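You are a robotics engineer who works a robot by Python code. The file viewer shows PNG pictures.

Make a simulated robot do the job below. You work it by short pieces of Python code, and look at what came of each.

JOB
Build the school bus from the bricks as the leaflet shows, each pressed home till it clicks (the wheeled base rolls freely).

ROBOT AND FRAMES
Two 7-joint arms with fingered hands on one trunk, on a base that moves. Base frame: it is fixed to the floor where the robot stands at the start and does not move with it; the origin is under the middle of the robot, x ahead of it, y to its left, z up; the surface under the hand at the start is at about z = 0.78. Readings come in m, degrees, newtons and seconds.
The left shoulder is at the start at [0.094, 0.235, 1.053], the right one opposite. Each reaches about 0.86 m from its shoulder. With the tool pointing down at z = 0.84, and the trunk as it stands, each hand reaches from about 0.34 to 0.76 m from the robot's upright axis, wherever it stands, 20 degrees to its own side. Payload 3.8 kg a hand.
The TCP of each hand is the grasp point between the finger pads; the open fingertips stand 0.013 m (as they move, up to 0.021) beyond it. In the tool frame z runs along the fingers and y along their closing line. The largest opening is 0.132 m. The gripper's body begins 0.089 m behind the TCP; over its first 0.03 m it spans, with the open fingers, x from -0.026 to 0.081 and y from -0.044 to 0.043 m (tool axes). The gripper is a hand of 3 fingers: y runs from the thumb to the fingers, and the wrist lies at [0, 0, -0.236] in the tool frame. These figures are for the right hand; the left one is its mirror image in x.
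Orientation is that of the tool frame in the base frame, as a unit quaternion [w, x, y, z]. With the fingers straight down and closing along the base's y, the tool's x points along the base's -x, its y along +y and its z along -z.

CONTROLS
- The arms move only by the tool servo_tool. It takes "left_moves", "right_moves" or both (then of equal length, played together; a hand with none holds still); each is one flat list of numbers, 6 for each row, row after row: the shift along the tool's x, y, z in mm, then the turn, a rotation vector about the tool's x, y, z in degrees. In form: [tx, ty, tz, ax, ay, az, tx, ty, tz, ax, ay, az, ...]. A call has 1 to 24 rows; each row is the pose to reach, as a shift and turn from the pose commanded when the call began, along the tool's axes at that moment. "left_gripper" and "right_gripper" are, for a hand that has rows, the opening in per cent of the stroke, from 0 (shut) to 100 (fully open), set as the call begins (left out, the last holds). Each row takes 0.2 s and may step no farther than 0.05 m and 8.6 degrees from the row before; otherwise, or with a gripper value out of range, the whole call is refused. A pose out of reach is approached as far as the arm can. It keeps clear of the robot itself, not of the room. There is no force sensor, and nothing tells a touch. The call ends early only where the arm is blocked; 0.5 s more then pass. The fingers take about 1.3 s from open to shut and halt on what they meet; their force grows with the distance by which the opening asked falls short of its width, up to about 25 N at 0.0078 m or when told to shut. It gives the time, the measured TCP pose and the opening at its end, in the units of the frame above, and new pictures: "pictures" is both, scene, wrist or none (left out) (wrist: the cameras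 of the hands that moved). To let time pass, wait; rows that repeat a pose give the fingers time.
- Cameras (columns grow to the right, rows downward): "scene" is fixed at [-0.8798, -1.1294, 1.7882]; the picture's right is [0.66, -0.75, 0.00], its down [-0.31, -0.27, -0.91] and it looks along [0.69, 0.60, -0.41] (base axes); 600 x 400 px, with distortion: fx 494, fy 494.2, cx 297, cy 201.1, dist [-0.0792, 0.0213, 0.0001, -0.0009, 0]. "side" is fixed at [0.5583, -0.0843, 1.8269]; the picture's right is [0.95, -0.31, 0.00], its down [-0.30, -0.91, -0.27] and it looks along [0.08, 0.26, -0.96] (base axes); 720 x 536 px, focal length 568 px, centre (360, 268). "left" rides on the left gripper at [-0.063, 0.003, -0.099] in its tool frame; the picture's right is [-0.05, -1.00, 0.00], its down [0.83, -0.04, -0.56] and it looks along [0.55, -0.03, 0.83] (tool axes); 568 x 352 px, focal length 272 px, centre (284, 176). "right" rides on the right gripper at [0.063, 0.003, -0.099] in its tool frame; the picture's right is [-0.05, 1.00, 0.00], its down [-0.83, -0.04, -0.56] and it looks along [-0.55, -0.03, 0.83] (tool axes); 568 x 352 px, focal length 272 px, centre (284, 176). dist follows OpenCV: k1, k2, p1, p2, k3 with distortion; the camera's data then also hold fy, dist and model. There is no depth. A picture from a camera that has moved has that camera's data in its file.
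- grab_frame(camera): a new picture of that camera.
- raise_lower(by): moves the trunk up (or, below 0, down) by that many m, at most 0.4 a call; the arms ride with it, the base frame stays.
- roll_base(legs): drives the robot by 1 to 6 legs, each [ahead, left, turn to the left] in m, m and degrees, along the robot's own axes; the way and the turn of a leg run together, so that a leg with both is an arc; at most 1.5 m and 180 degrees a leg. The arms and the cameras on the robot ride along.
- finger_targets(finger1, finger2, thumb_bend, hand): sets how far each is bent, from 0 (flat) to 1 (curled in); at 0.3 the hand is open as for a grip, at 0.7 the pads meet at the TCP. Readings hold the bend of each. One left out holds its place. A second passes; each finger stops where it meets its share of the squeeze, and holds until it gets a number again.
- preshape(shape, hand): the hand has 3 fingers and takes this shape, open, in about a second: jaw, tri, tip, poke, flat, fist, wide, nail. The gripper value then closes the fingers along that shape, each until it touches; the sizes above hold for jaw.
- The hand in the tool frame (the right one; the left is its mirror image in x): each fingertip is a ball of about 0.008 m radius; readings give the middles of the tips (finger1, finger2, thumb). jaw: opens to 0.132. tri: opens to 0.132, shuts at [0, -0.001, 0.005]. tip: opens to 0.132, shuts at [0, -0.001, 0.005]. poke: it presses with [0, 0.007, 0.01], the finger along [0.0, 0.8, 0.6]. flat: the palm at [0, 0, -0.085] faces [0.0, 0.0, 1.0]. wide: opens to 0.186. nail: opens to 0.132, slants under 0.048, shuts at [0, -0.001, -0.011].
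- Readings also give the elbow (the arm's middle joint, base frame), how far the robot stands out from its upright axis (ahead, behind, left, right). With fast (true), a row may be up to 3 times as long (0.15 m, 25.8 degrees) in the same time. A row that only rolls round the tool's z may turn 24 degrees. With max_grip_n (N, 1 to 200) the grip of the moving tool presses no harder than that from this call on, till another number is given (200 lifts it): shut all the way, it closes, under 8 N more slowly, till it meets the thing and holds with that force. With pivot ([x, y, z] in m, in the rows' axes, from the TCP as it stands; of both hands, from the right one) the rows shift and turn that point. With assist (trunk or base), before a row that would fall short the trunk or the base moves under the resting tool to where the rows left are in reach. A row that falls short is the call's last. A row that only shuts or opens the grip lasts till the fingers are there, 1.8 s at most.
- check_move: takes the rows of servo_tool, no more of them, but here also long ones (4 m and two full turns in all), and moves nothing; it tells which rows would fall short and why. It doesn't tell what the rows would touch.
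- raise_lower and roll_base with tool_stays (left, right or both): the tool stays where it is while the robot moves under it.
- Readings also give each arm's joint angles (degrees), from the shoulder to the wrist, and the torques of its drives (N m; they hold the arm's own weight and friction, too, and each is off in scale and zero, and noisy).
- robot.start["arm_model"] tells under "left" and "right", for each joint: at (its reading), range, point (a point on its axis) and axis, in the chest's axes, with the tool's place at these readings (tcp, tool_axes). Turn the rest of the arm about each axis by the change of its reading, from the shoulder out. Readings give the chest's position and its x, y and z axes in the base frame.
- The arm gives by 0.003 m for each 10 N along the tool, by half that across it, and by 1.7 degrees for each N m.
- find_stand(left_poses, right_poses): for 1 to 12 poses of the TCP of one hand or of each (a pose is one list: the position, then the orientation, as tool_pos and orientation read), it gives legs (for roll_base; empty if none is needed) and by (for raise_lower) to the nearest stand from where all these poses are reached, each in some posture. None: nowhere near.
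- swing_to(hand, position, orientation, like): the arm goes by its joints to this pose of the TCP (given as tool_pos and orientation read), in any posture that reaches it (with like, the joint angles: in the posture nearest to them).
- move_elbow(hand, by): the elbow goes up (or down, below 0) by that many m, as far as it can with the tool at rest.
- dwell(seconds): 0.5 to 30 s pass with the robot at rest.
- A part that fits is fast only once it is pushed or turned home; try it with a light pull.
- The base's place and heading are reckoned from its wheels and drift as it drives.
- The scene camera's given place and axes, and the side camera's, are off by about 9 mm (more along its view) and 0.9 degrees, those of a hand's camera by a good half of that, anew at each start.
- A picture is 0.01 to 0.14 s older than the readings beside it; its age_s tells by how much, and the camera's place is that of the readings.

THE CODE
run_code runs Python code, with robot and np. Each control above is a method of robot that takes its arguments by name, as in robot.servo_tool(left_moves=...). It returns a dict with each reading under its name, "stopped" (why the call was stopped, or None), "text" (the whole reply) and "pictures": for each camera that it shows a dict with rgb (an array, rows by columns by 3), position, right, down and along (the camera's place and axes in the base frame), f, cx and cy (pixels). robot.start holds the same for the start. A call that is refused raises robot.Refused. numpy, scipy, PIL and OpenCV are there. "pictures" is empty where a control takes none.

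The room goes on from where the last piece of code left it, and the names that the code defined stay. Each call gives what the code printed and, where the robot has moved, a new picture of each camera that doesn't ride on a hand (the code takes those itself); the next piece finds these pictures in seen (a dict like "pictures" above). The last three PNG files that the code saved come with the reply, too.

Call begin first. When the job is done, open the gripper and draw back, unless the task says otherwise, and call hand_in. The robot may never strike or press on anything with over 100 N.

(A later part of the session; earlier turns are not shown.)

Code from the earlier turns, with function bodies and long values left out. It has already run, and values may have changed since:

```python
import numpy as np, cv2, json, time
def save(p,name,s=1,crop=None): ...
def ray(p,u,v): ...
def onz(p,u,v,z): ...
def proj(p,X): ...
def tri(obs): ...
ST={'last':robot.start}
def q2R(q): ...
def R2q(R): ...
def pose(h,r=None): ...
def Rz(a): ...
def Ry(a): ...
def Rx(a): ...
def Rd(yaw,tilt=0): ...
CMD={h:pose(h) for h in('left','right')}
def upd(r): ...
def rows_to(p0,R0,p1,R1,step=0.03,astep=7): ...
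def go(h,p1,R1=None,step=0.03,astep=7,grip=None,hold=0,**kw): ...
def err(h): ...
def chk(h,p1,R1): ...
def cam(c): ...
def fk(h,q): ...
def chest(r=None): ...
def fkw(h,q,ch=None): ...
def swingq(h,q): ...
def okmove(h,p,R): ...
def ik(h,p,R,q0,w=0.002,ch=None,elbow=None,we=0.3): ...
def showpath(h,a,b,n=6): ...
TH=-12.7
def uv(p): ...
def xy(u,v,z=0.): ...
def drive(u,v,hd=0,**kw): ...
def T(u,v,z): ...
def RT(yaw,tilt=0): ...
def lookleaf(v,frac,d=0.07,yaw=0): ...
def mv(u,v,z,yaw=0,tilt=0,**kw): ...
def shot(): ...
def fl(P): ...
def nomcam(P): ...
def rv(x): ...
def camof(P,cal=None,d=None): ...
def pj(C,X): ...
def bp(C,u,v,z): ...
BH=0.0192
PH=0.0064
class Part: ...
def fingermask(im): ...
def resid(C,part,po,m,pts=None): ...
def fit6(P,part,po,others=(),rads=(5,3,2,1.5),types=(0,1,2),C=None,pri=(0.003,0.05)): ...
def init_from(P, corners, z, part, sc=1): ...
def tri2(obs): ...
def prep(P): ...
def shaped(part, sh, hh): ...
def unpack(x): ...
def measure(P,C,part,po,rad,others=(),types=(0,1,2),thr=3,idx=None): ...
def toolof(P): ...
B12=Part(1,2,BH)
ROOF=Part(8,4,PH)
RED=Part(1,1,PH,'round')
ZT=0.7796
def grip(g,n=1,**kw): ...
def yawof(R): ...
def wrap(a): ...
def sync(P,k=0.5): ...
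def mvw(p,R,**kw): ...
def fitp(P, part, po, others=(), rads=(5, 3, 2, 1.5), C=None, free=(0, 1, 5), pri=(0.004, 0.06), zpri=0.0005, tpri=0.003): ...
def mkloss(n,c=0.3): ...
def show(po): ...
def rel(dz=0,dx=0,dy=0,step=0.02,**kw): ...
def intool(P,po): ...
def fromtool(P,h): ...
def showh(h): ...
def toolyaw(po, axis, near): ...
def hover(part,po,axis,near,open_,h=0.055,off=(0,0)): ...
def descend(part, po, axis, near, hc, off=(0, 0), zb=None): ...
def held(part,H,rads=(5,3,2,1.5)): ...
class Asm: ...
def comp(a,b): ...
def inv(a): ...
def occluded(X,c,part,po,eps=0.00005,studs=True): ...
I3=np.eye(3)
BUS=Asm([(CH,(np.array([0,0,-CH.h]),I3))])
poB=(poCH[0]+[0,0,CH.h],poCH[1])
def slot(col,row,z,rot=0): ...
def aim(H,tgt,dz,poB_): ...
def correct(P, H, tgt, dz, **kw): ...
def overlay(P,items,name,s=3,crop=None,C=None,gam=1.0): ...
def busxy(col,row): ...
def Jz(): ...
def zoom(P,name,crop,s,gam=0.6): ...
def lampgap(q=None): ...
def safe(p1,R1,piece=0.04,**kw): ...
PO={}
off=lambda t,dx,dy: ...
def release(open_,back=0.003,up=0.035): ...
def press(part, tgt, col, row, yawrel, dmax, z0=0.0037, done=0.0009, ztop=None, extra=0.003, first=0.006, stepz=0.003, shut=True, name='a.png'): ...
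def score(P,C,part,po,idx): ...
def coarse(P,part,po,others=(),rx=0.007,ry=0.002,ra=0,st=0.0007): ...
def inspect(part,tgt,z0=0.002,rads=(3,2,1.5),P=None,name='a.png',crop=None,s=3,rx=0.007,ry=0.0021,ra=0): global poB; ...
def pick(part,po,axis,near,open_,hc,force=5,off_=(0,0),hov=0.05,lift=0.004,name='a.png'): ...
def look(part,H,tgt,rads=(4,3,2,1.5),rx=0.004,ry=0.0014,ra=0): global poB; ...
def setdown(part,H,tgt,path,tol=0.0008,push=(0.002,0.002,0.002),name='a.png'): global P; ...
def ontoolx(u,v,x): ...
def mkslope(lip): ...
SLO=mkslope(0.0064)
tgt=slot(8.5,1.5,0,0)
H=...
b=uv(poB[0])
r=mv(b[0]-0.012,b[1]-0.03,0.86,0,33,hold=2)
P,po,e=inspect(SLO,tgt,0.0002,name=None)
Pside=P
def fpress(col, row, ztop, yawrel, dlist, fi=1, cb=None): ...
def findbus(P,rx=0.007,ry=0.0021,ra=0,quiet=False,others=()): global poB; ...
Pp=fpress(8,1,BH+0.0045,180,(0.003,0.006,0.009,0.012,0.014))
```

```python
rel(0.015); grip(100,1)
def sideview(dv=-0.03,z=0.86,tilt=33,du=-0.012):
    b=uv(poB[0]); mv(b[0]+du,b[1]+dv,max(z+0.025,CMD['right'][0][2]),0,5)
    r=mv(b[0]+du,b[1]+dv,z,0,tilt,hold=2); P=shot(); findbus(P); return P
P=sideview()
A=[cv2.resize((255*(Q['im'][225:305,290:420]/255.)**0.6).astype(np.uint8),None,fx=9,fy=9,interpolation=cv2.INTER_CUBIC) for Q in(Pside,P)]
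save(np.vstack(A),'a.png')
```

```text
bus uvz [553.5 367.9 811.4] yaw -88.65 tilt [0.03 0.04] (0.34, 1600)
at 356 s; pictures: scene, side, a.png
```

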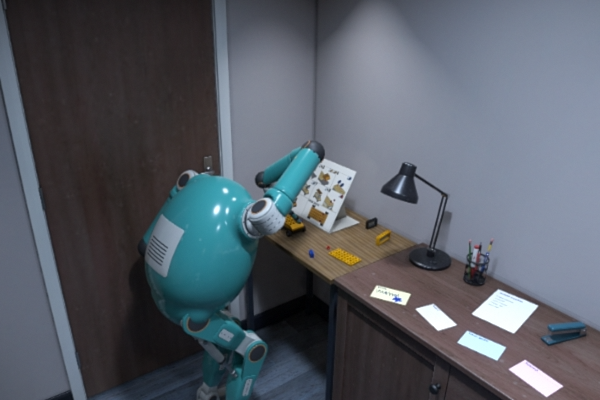

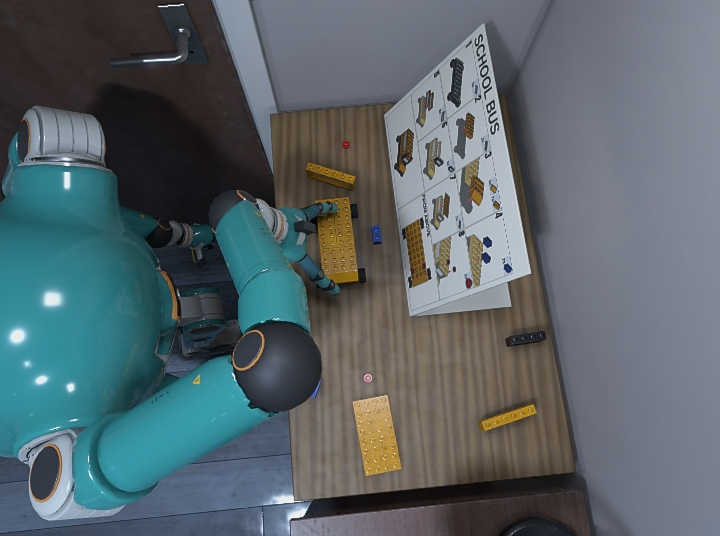

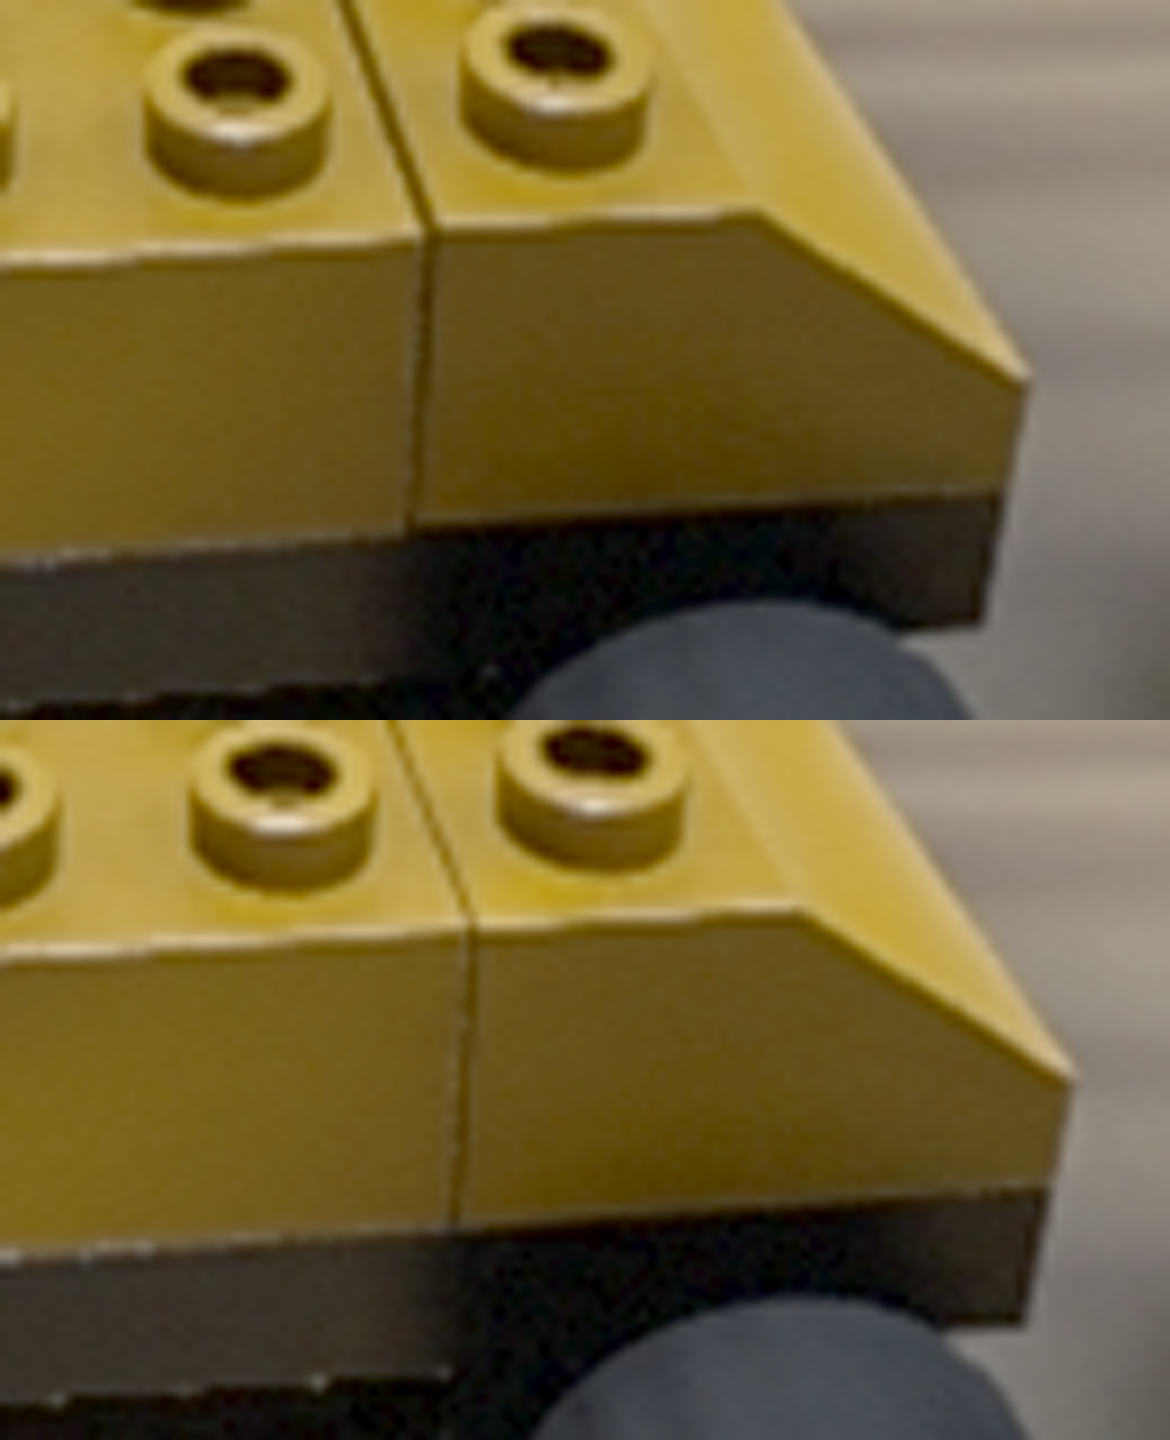

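```python
zoom(P,'a.png',(120,170,420,300),6,0.8)
b=uv(poB[0]); mv(b[0]-0.01,b[1]-0.04,0.89,0,0)
Pp=fpress(8,2.4,BH+0.0045,180,(0.006,0.011,0.014))
rel(0.01); grip(100,1)
P=sideview(); zoom(P,'b.png',(120,170,420,300),6,0.8)
```

```text
[ 0.0128  0.0018  0.0052 -0.0115  0.0023  0.0051 -0.0002 -0.0059  0.0037]
bus uvz [552.9 367.7 811.2] yaw -88.43 tilt [0.01 0.05] (0.26, 1002)
cmd 6.0 tcp -3.1 give 2.9 [ 0.0114  0.0019  0.0041 -0.012   0.0008  0.0031 -0.0004 -0.0064  0.0025] bus [553.8882 368.142 ]
cmd 11.0 tcp -3.9 give 7.1 [ 0.0114  0.0019  0.0041 -0.0121 -0.0008  0.0032 -0.0004 -0.0064  0.0025] bus [554.0076 369.1723]
cmd 14.0 tcp -3.8 give 10.2 [ 0.0114  0.0019  0.0041 -0.0121 -0.0008  0.0032  0.     -0.0049  0.0029] bus [552.9964 369.8293]
bus uvz [553.9 367.4 811.6] yaw -88.66 tilt [0.04 0.04] (0.32, 1586)
at 383 s; pictures: scene, side, a.png, b.png
```

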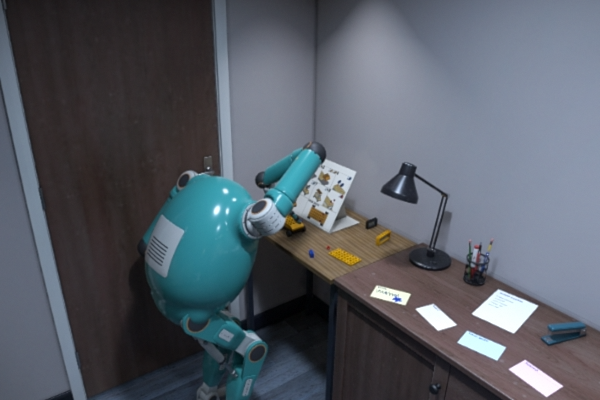

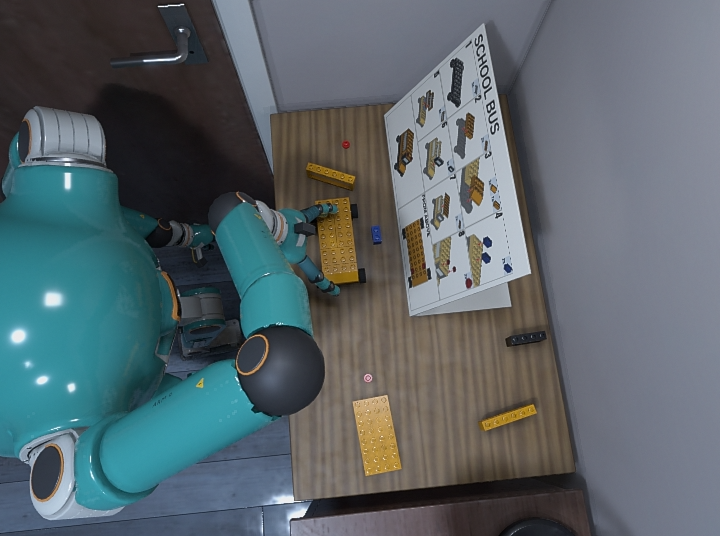

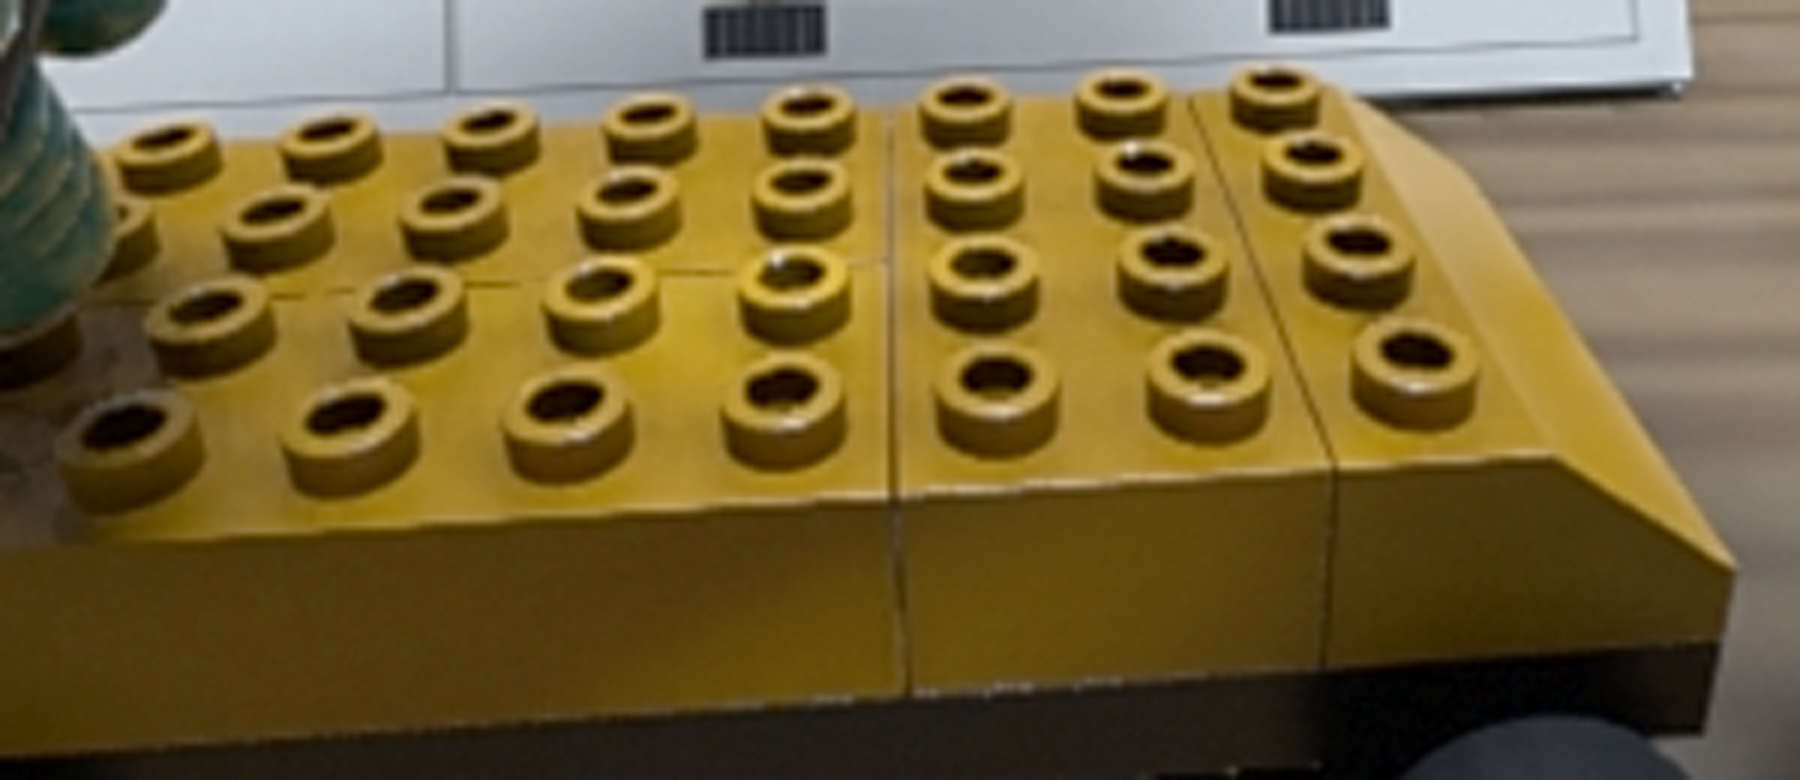

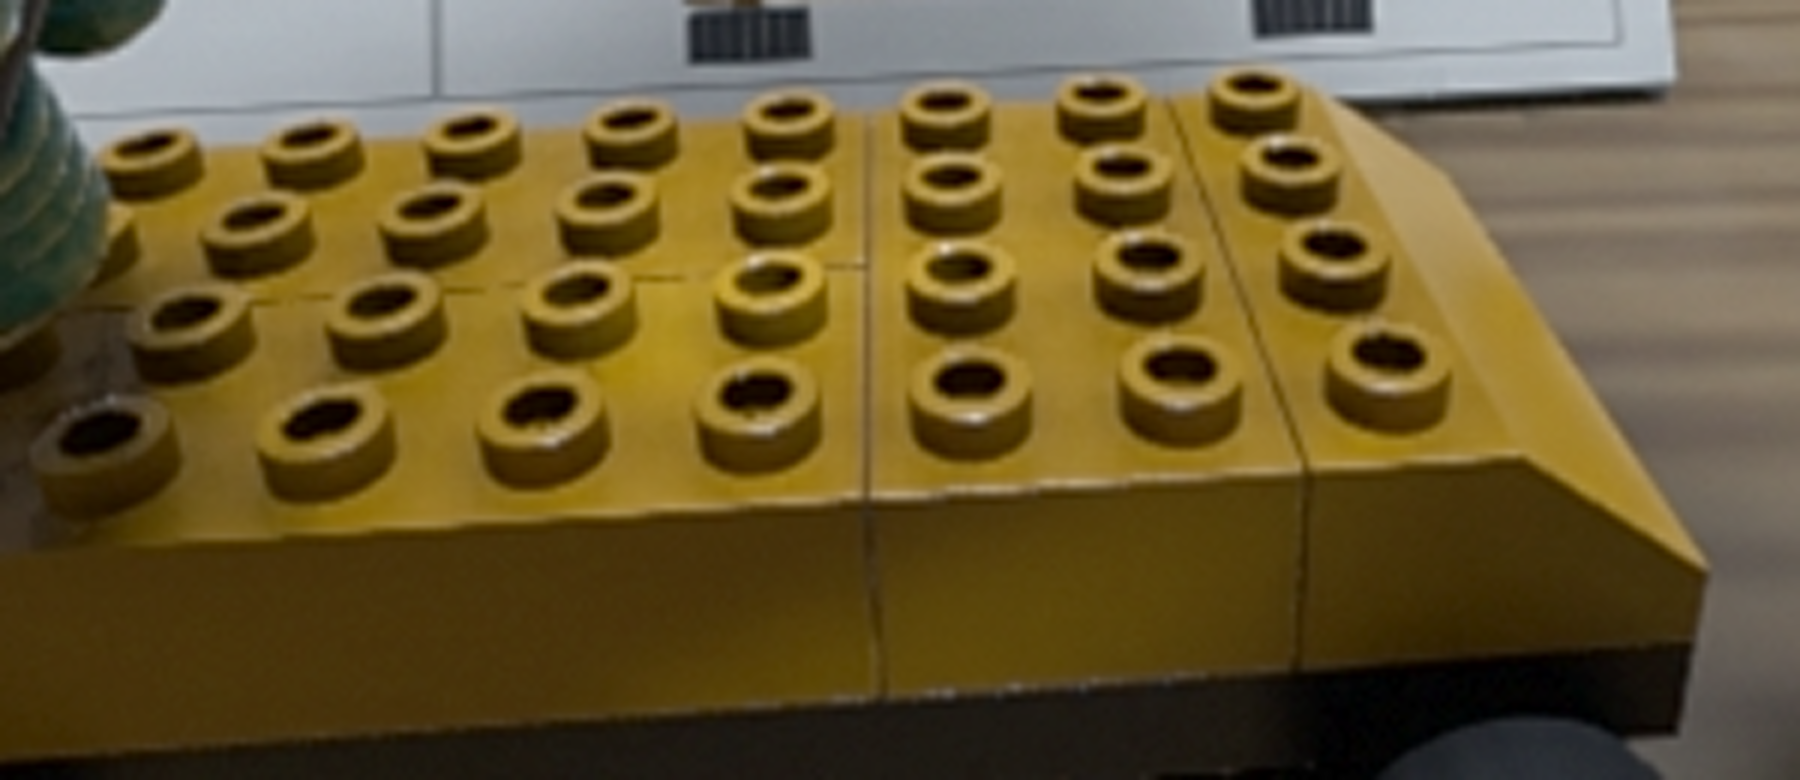

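```python
b=uv(poB[0]); mv(b[0]-0.01,b[1]-0.06,0.89,0,0)
safe(T(0.52,0.2,0.88),RT(30,0),piece=0.05)
safe(T(0.50,0.12,0.86),RT(70,0),piece=0.04,hold=1)
P=shot(); sync(P,0.8); save(fl(P),'a.png',3)
```

```text
at [0.5212 0.1994 0.8801] elbow [ 0.5023 -0.0888  1.1866] gap 0.05 [136.5, 57.2, -93.4, 120.4, 107.2, -75.2, -28.0]
elbow up [ 0.4875 -0.0737  1.2286] 0.09
elbow up [ 0.458  -0.1079  1.2523] 0.098
at [0.5019 0.1192 0.8598] elbow [ 0.4565 -0.1465  1.2212] gap 0.066 [148.8, 69.4, -114.7, 132.5, 106.5, -63.0, -73.9]
at 392 s; pictures: scene, side, a.png
```

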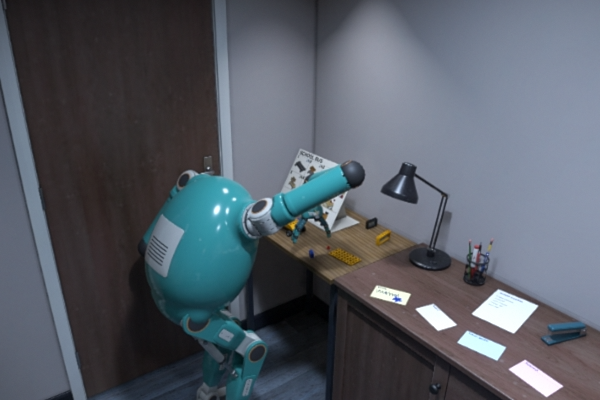

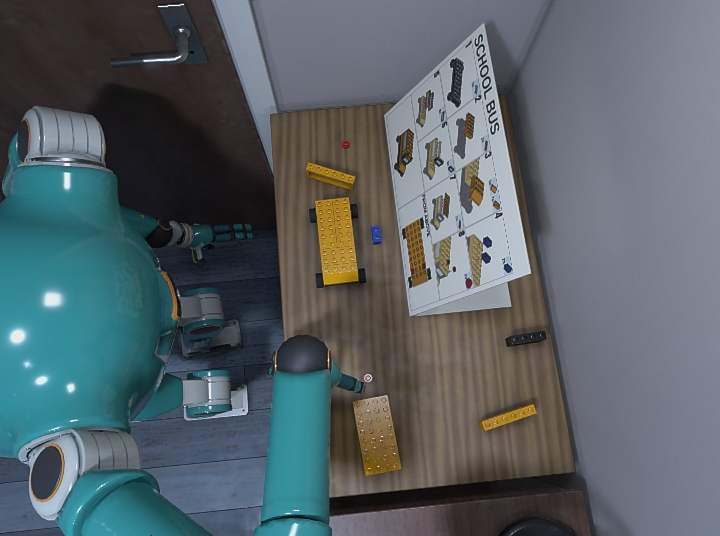

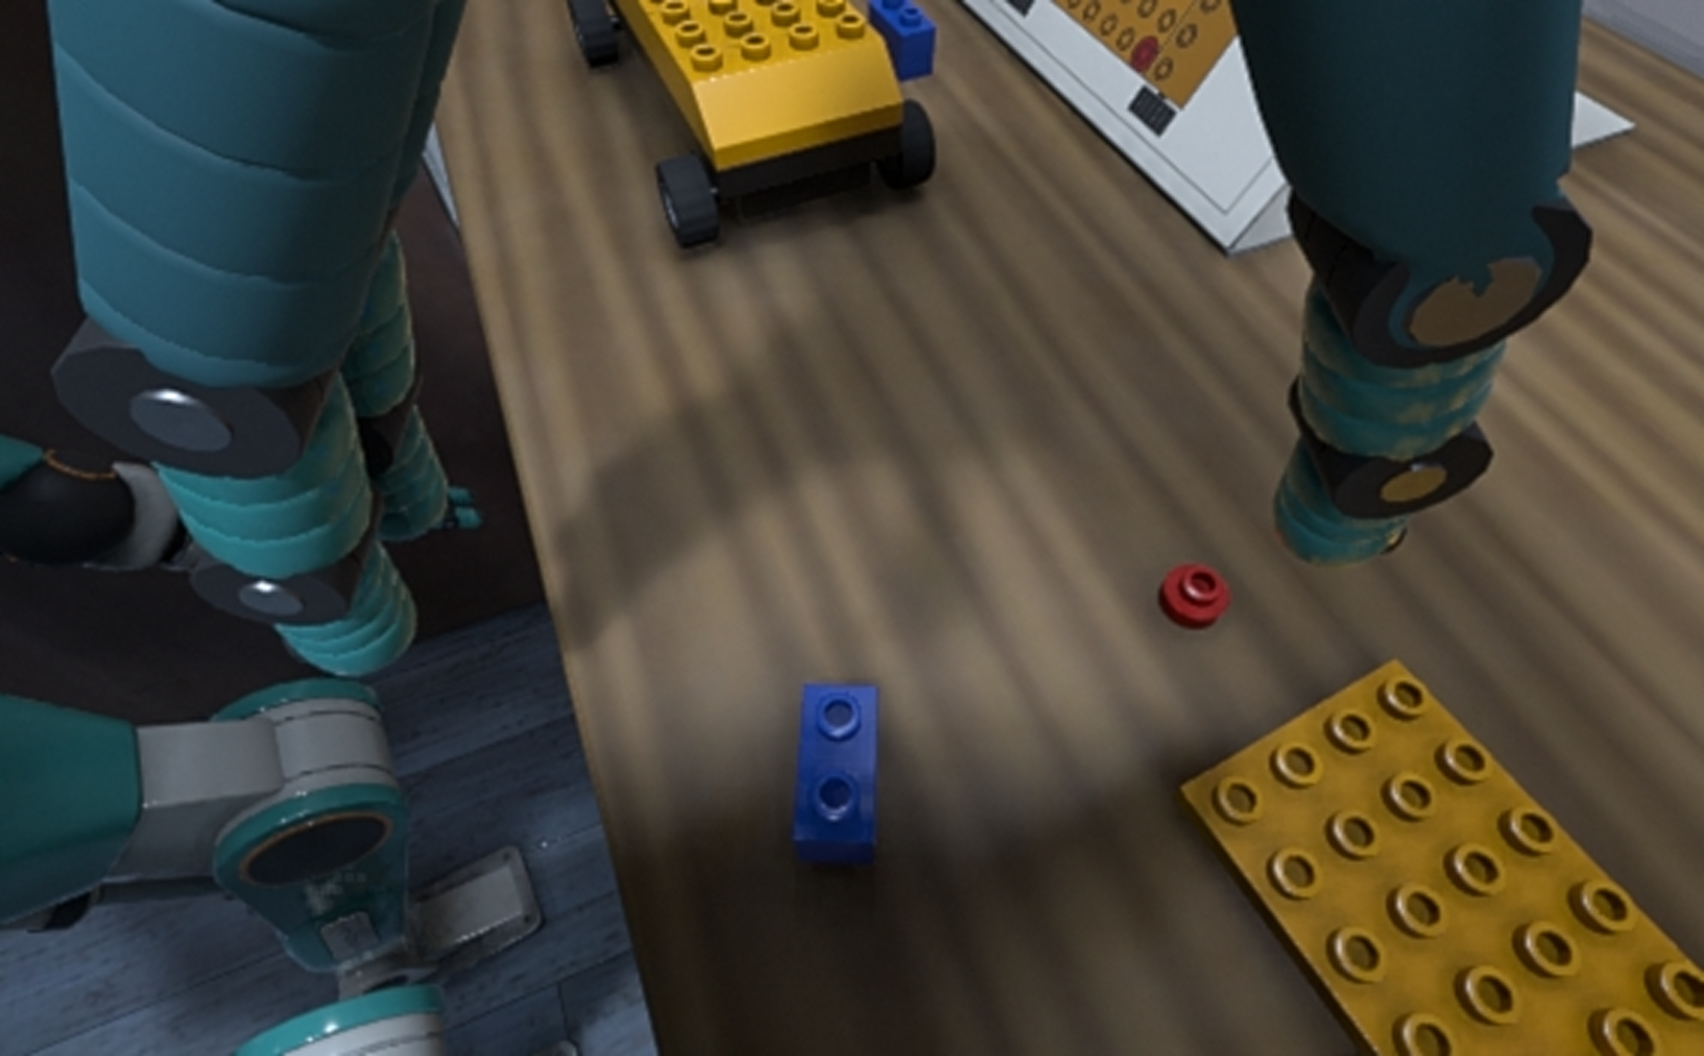

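```python
def fingermask(im):
    a=im.astype(float); r_,g_,b_=a[...,0],a[...,1],a[...,2]
    m=((g_>r_*1.35+3)&(g_>b_*0.72)).astype(np.uint8)
    m=cv2.morphologyEx(m,cv2.MORPH_OPEN,np.ones((3,3),np.uint8))
    cl=cv2.dilate(cv2.morphologyEx(m,cv2.MORPH_CLOSE,cv2.getStructuringElement(cv2.MORPH_ELLIPSE,(35,35))),np.ones((7,7),np.uint8))>0
    pc=(((b_>g_*1.6)&(b_>30))|((r_>b_*2.2)&(r_>45))).astype(np.uint8); pc=cv2.dilate(cv2.morphologyEx(pc,cv2.MORPH_OPEN,np.ones((3,3),np.uint8)),np.ones((7,7),np.uint8))>0
    return (cv2.dilate(m,np.ones((5,5),np.uint8))>0)|(cl&~pc)
P.pop('im',None); C=camof(P)
PO['blue2'],q=fitp(P,B12,init_from(P,[(803,684),(878,685),(877,842),(795,841)],ZT+BH,B12,3)); print(show(PO['blue2']),q)
PO['red2']=fitp(P,RED,(bp(C,1196/3,592/3,ZT+PH)-[0,0,PH],I3),free=(0,1))[0]; print(show(PO['red2']))
a_,b_=bp(C,1181/3,789/3,ZT+PH),bp(C,1396/3,659/3,ZT+PH); d=(b_-a_)/np.linalg.norm(b_-a_); xr=np.cross(d,[0,0,1])
PO['roof'],q=fitp(P,ROOF,((a_+b_)/2+xr*0.0638-[0,0,PH],Rz(np.degrees(np.arctan2(xr[1],xr[0]))))); print(show(PO['roof']),q)
r=upd(robot.move_elbow(hand='right',by=0.03)); print(lampgap())
P,po,H=pick(B12,PO['blue2'],0,70,23,0.0132,force=4,hov=0.05); print(lampgap(),ST['last']['right_fingertips'])
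```

```text
uvz [490.8 105.4 779.5] yaw -24.01 tilt [ 0.02 -0.  ] (0.21, 128)
uvz [588.5 114.1 779.5] yaw 12.70 tilt [-0.01 -0.  ]
uvz [594.5  15.2 779.9] yaw -84.59 tilt [-0.13  0.02] (0.16, 537)
0.094
hover uvz [490.7 106.  779.6] yaw -24.82 tilt [-0.  0.] (0.18, 127) lamp 0.064
down in tool [-0.41  0.48 17.25] up [ 0.01 -0.23] xaxis [-0.0028 -1.      0.004 ] (0.22, 128)
t 397.1 w 0.0117 in tool [-0.67 -0.38 17.37] up [0.17 0.82] xaxis [-0.0488 -0.9987 -0.0145] (0.26, 101)
t 397.7 w 0.0115 in tool [-0.6  -0.24 17.27] up [0.17 0.61] xaxis [-0.055  -0.9984 -0.0108] (0.26, 96)
0.049 [[0.0112, 0.013, 0.0058], [-0.0118, 0.0137, 0.0053], [-0.0002, -0.0149, 0.0042]]
at 398 s; pictures: scene, side, a.png
```

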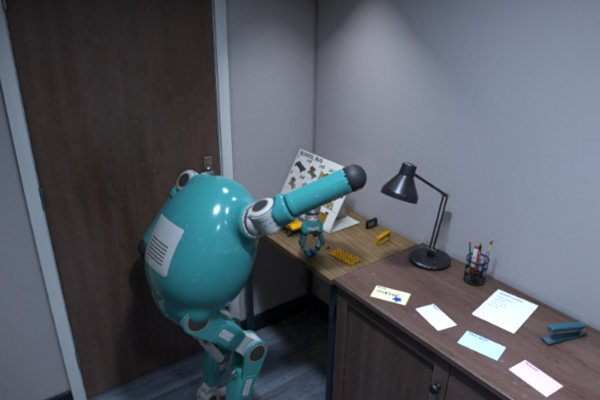

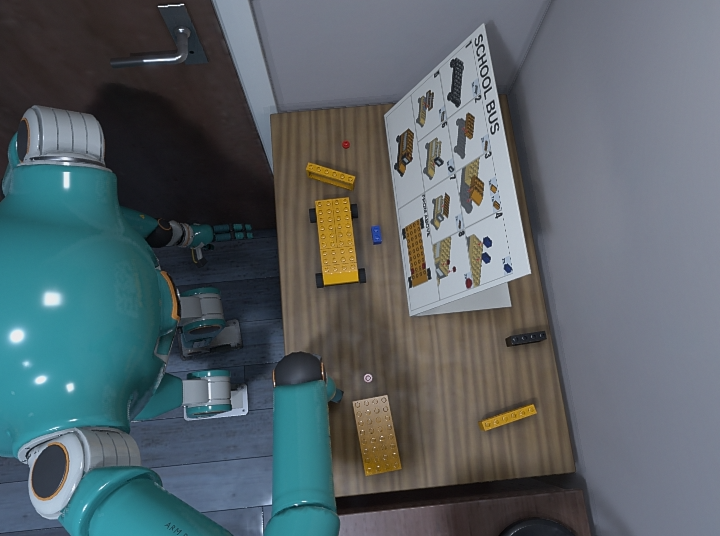

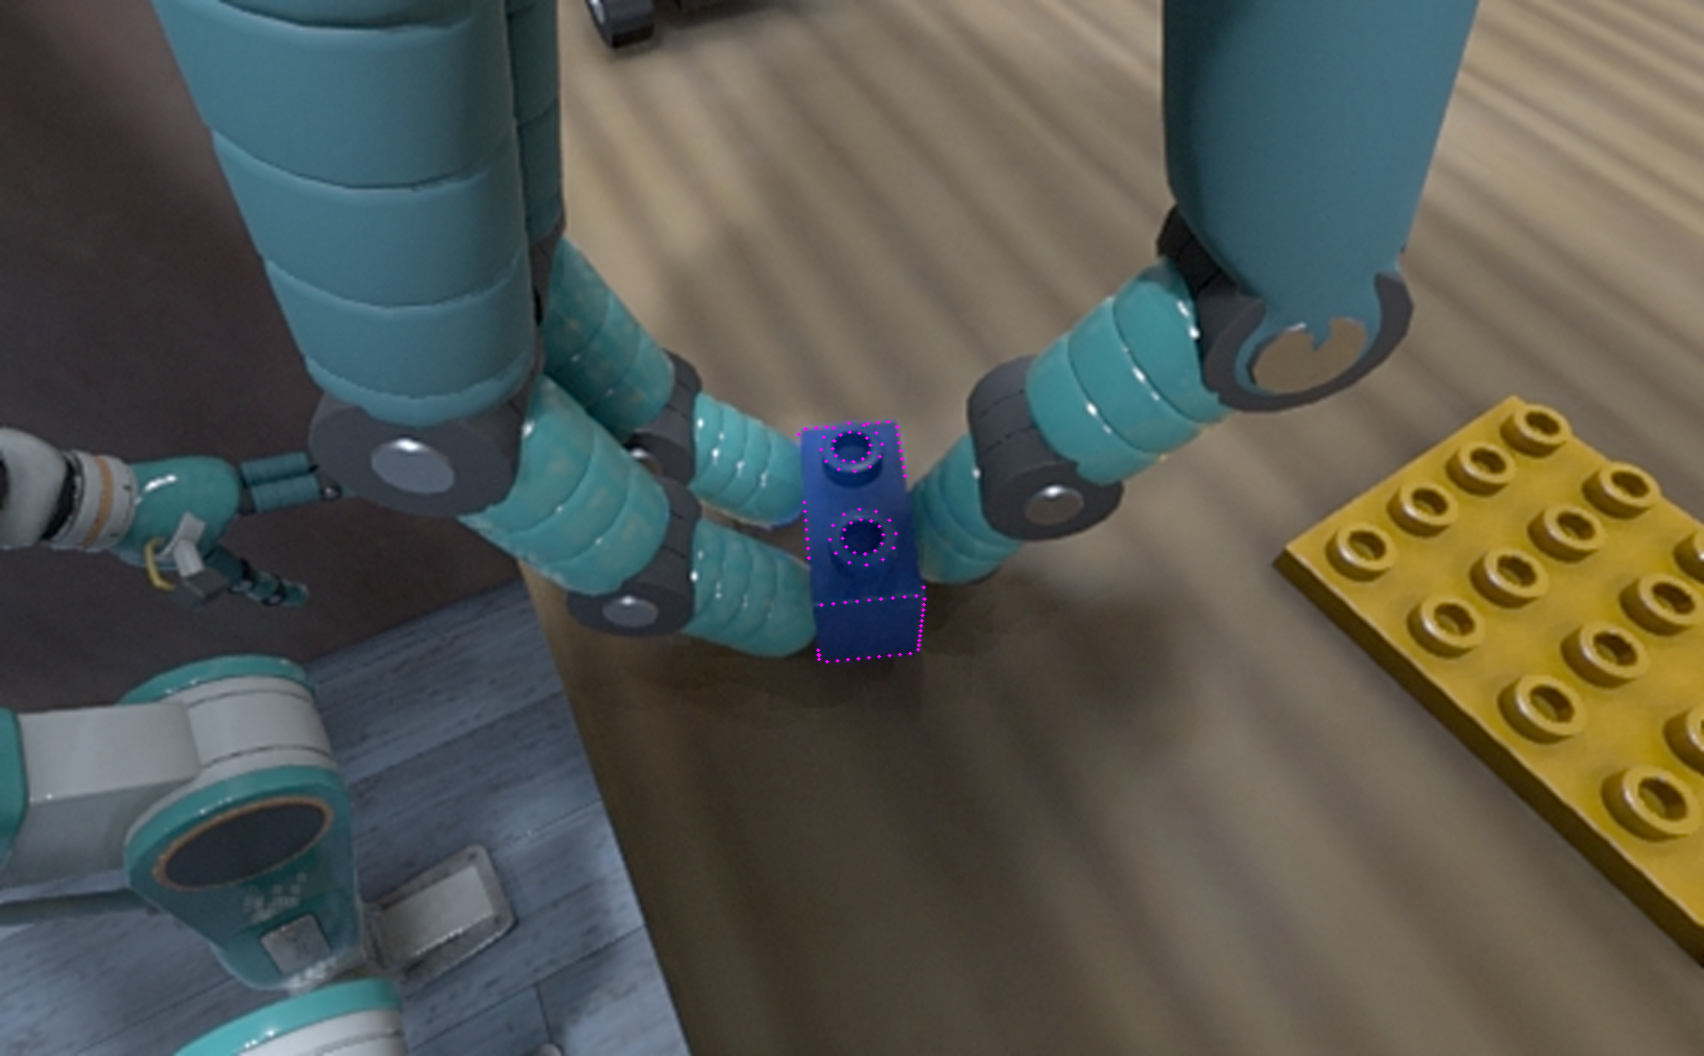

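```python
r=upd(robot.move_elbow(hand='right',by=0.03))
p,R=CMD['right']; go('right',p+T(0.005,0.02,0.04),R,step=0.015)
safe(T(0.52,0.22,0.89),RT(30,0),piece=0.06)
tgt=slot(1,1.5,BH,0)
p,R=aim(H,tgt,0.03,poB); print(uv(p),wrap(yawof(R)-TH+180)); r=mvw(p,R,step=0.025,astep=5,hold=2)
P,po,H,e=look(B12,H,tgt,rads=(5,3,2,1.5),rx=0.006,ry=0.003); sync(P,0.8)
P,po,H,e=setdown(B12,H,tgt,[(0.012,0,0),(0.0065,0,0)])
```

```text
at [0.521  0.2213 0.8912] elbow [ 0.4776 -0.0477  1.2454] gap 0.116 [151.7, 51.3, -109.3, 117.3, 117.3, -64.0, -32.7]
[0.552  0.4235 0.8781] -1.8164917341241562
err mm [-0.37  1.84 27.69] rot [ 1.48  1.79 -1.11] (0.24, 124) (0.23, 1519) | bus uvz [552.8 366.7 810.8] yaw -88.48 tilt [0.01 0.02] | hand [-1.6 -0.3 18.4] dz -2.0
err mm [-0.27 -1.45 13.75] rot [-1.37  0.17 -0.03] (0.19, 120) (0.23, 1380) | bus uvz [552.8 367.5 811.8] yaw -88.51 tilt [0.02 0.03] | hand [ 0.1 -0.1 16.6] dz 0.5
err mm [0.33 1.2  5.33] rot [ 1.03  0.3  -0.08] (0.23, 119) (0.22, 1353) | bus uvz [553.4 367.2 811.9] yaw -88.46 tilt [0.   0.02] | hand [-1.  -0.  17.5] dz 0.3
err mm [-0.36  0.09  7.65] rot [0.31 0.18 0.39] (0.23, 118) (0.23, 1373) | bus uvz [553.3 367.  812.2] yaw -88.56 tilt [0.02 0.03] | hand [-1.  -0.  17.4] dz 1.6
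err mm [-0.36 -0.03  5.31] rot [-0.34 -0.03  0.66] (0.23, 119) (0.23, 1343) | bus uvz [552.7 366.5 812.1] yaw -88.54 tilt [0.02 0.02] | hand [-0.9  0.  17.5] dz 1.3
err mm [-0.22  0.48  3.32] rot [0.12 0.11 0.47] (0.22, 121) (0.23, 1341) | bus uvz [553.9 368.3 811.4] yaw -88.35 tilt [0. 0.] | hand [-1.1  0.  17.6] dz 0.8
err mm [-0.26  0.57  2.66] rot [ 0.07 -0.09  0.56] (0.23, 119) (0.23, 1320) | bus uvz [553.8 366.6 812. ] yaw -88.38 tilt [0.03 0.02] | hand [-1.2 -0.  17.4] dz 2.4
at 409 s; pictures: scene, side, a.png
```

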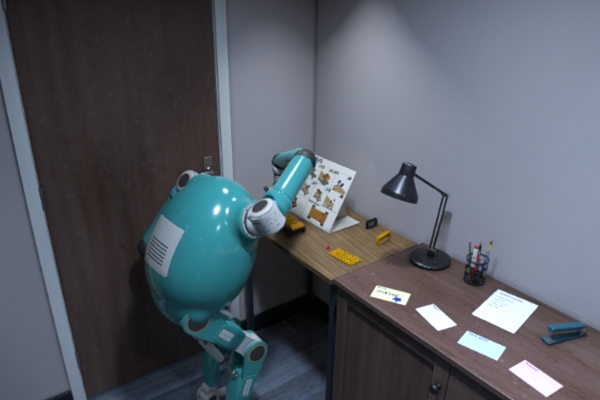

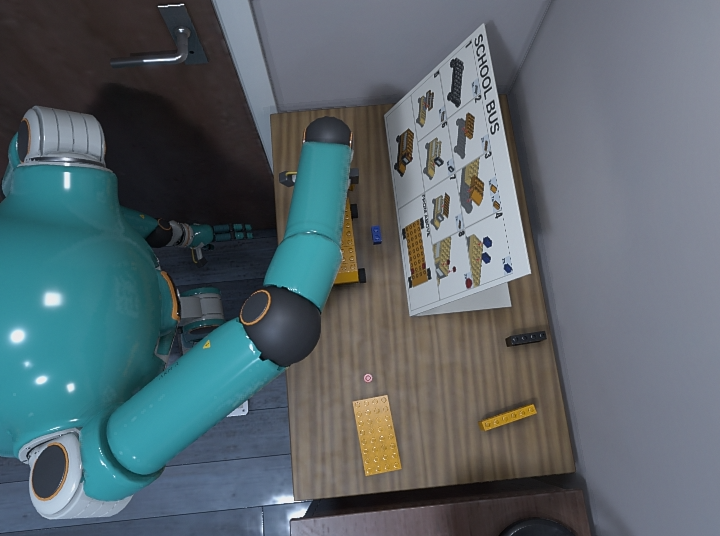

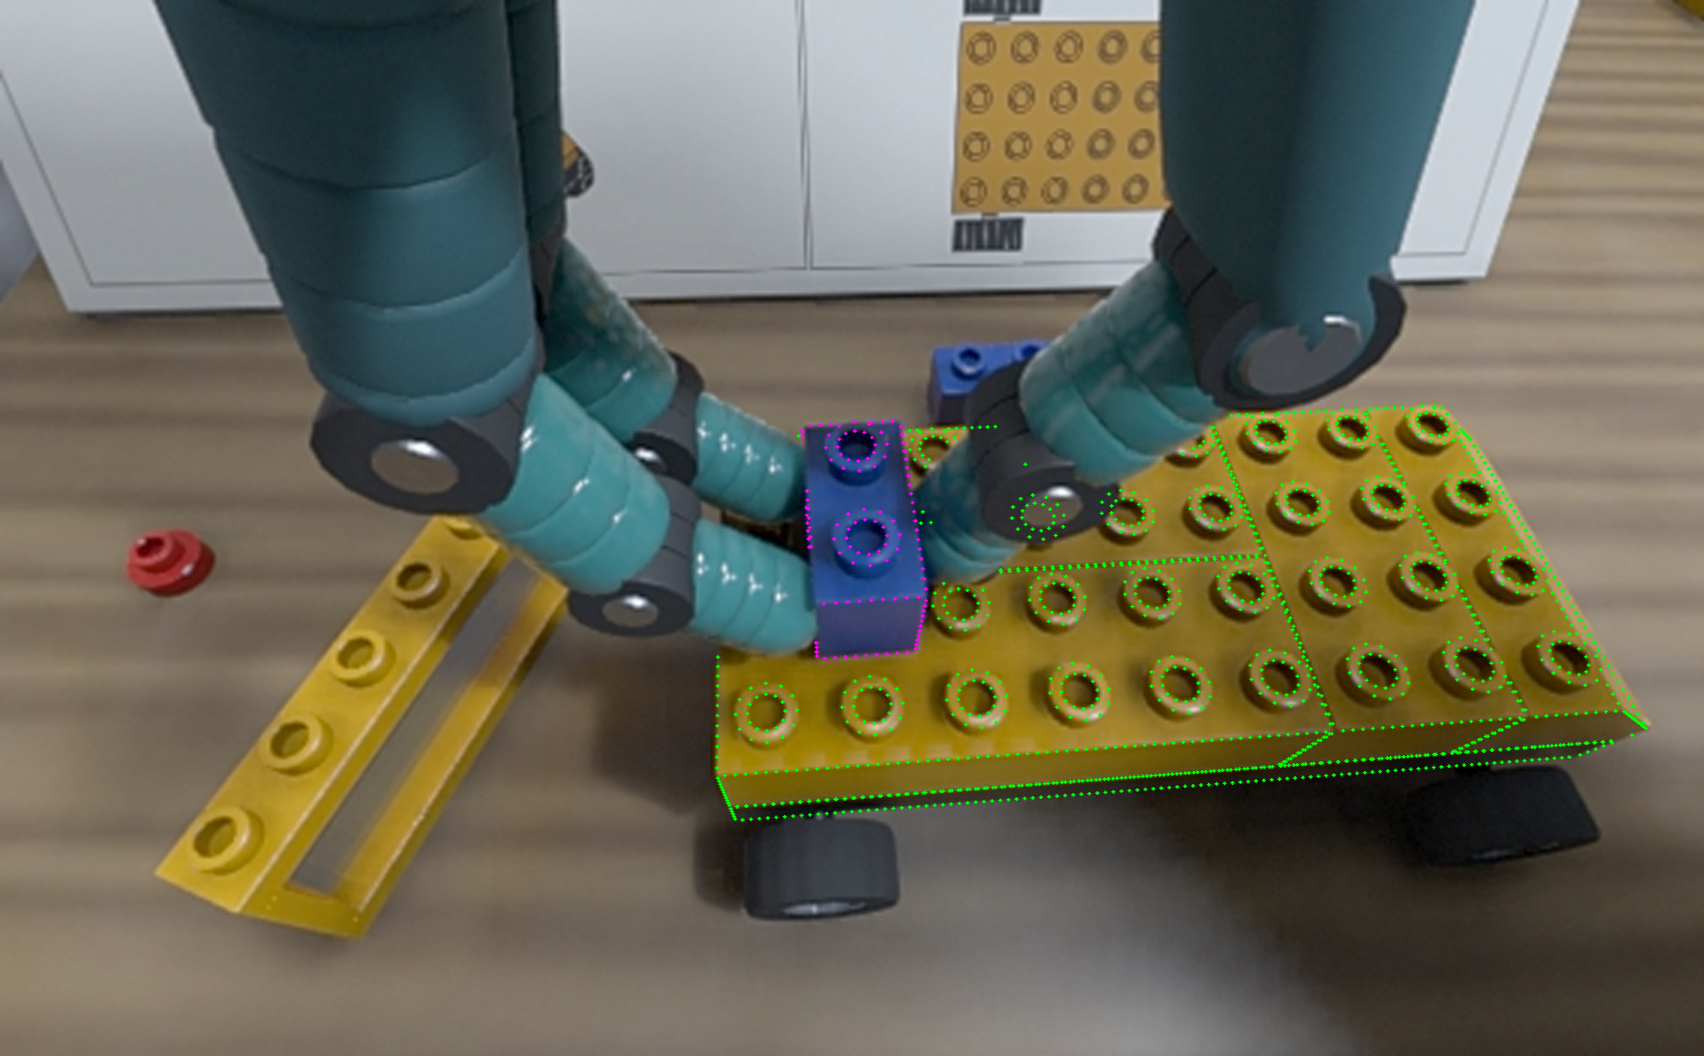

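```python
grip(0,1,max_grip_n=8)
for i in range(2):
    r=rel(-0.002,hold=2); P,po,H,e=look(B12,H,tgt)
release(24,0.0025,0.03)
P,po,e=inspect(B12,tgt,0.0005,name='b.png')
BUS.add(B12,tgt)
Pp=fpress(1,1.5,2*BH+0.0045,180,(0.004,0.008,0.0105))
overlay(Pp,[(BUS,poB)],'a.png',3,gam=0.7);
```

```text
err mm [-0.62  0.45  2.83] rot [ 0.22 -0.96  1.17] (0.24, 117) (0.23, 1325) | bus uvz [553.4 367.9 811.3] yaw -88.40 tilt [0.03 0.01] | hand [-0.9  0.2 16.4] dz 2.9
err mm [-0.72  0.33  3.02] rot [ 0.37 -0.89  1.21] (0.24, 117) (0.22, 1323) | bus uvz [553.4 368.2 811.3] yaw -88.41 tilt [0.03 0.01] | hand [-0.8  0.1 16.1] dz 4.7
seat mm [-0.28  0.62  1.8 ] rot [-0.27 -1.38 -0.16] (0.18, 133) (0.23, 1553) | bus uvz [552.6 373.8 811.6] yaw -88.46 tilt [0.02 0.03] dz 1.6
[ 0.0126  0.004   0.0034 -0.0111  0.0027  0.0048 -0.0001 -0.0043  0.003 ]
bus uvz [553.3 373.2 812.3] yaw -88.47 tilt [-0.01 -0.01] (0.3, 750)
cmd 4.0 tcp -1.1 give 2.9 [ 0.0126  0.004   0.0034 -0.0117  0.002   0.004  -0.0001 -0.0043  0.003 ] bus [553.4499 370.6427]
cmd 8.0 tcp -1.7 give 6.3 [ 0.0126  0.004   0.0034 -0.0117  0.002   0.004  -0.0001 -0.0043  0.003 ] bus [552.8816 374.4127]
cmd 10.5 tcp -2.9 give 7.6 [ 0.0126  0.004   0.0034 -0.0117  0.0001  0.003  -0.0001 -0.0043  0.003 ] bus [553.3616 375.4153]
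at 426 s; pictures: scene, side, b.png, a.png
```

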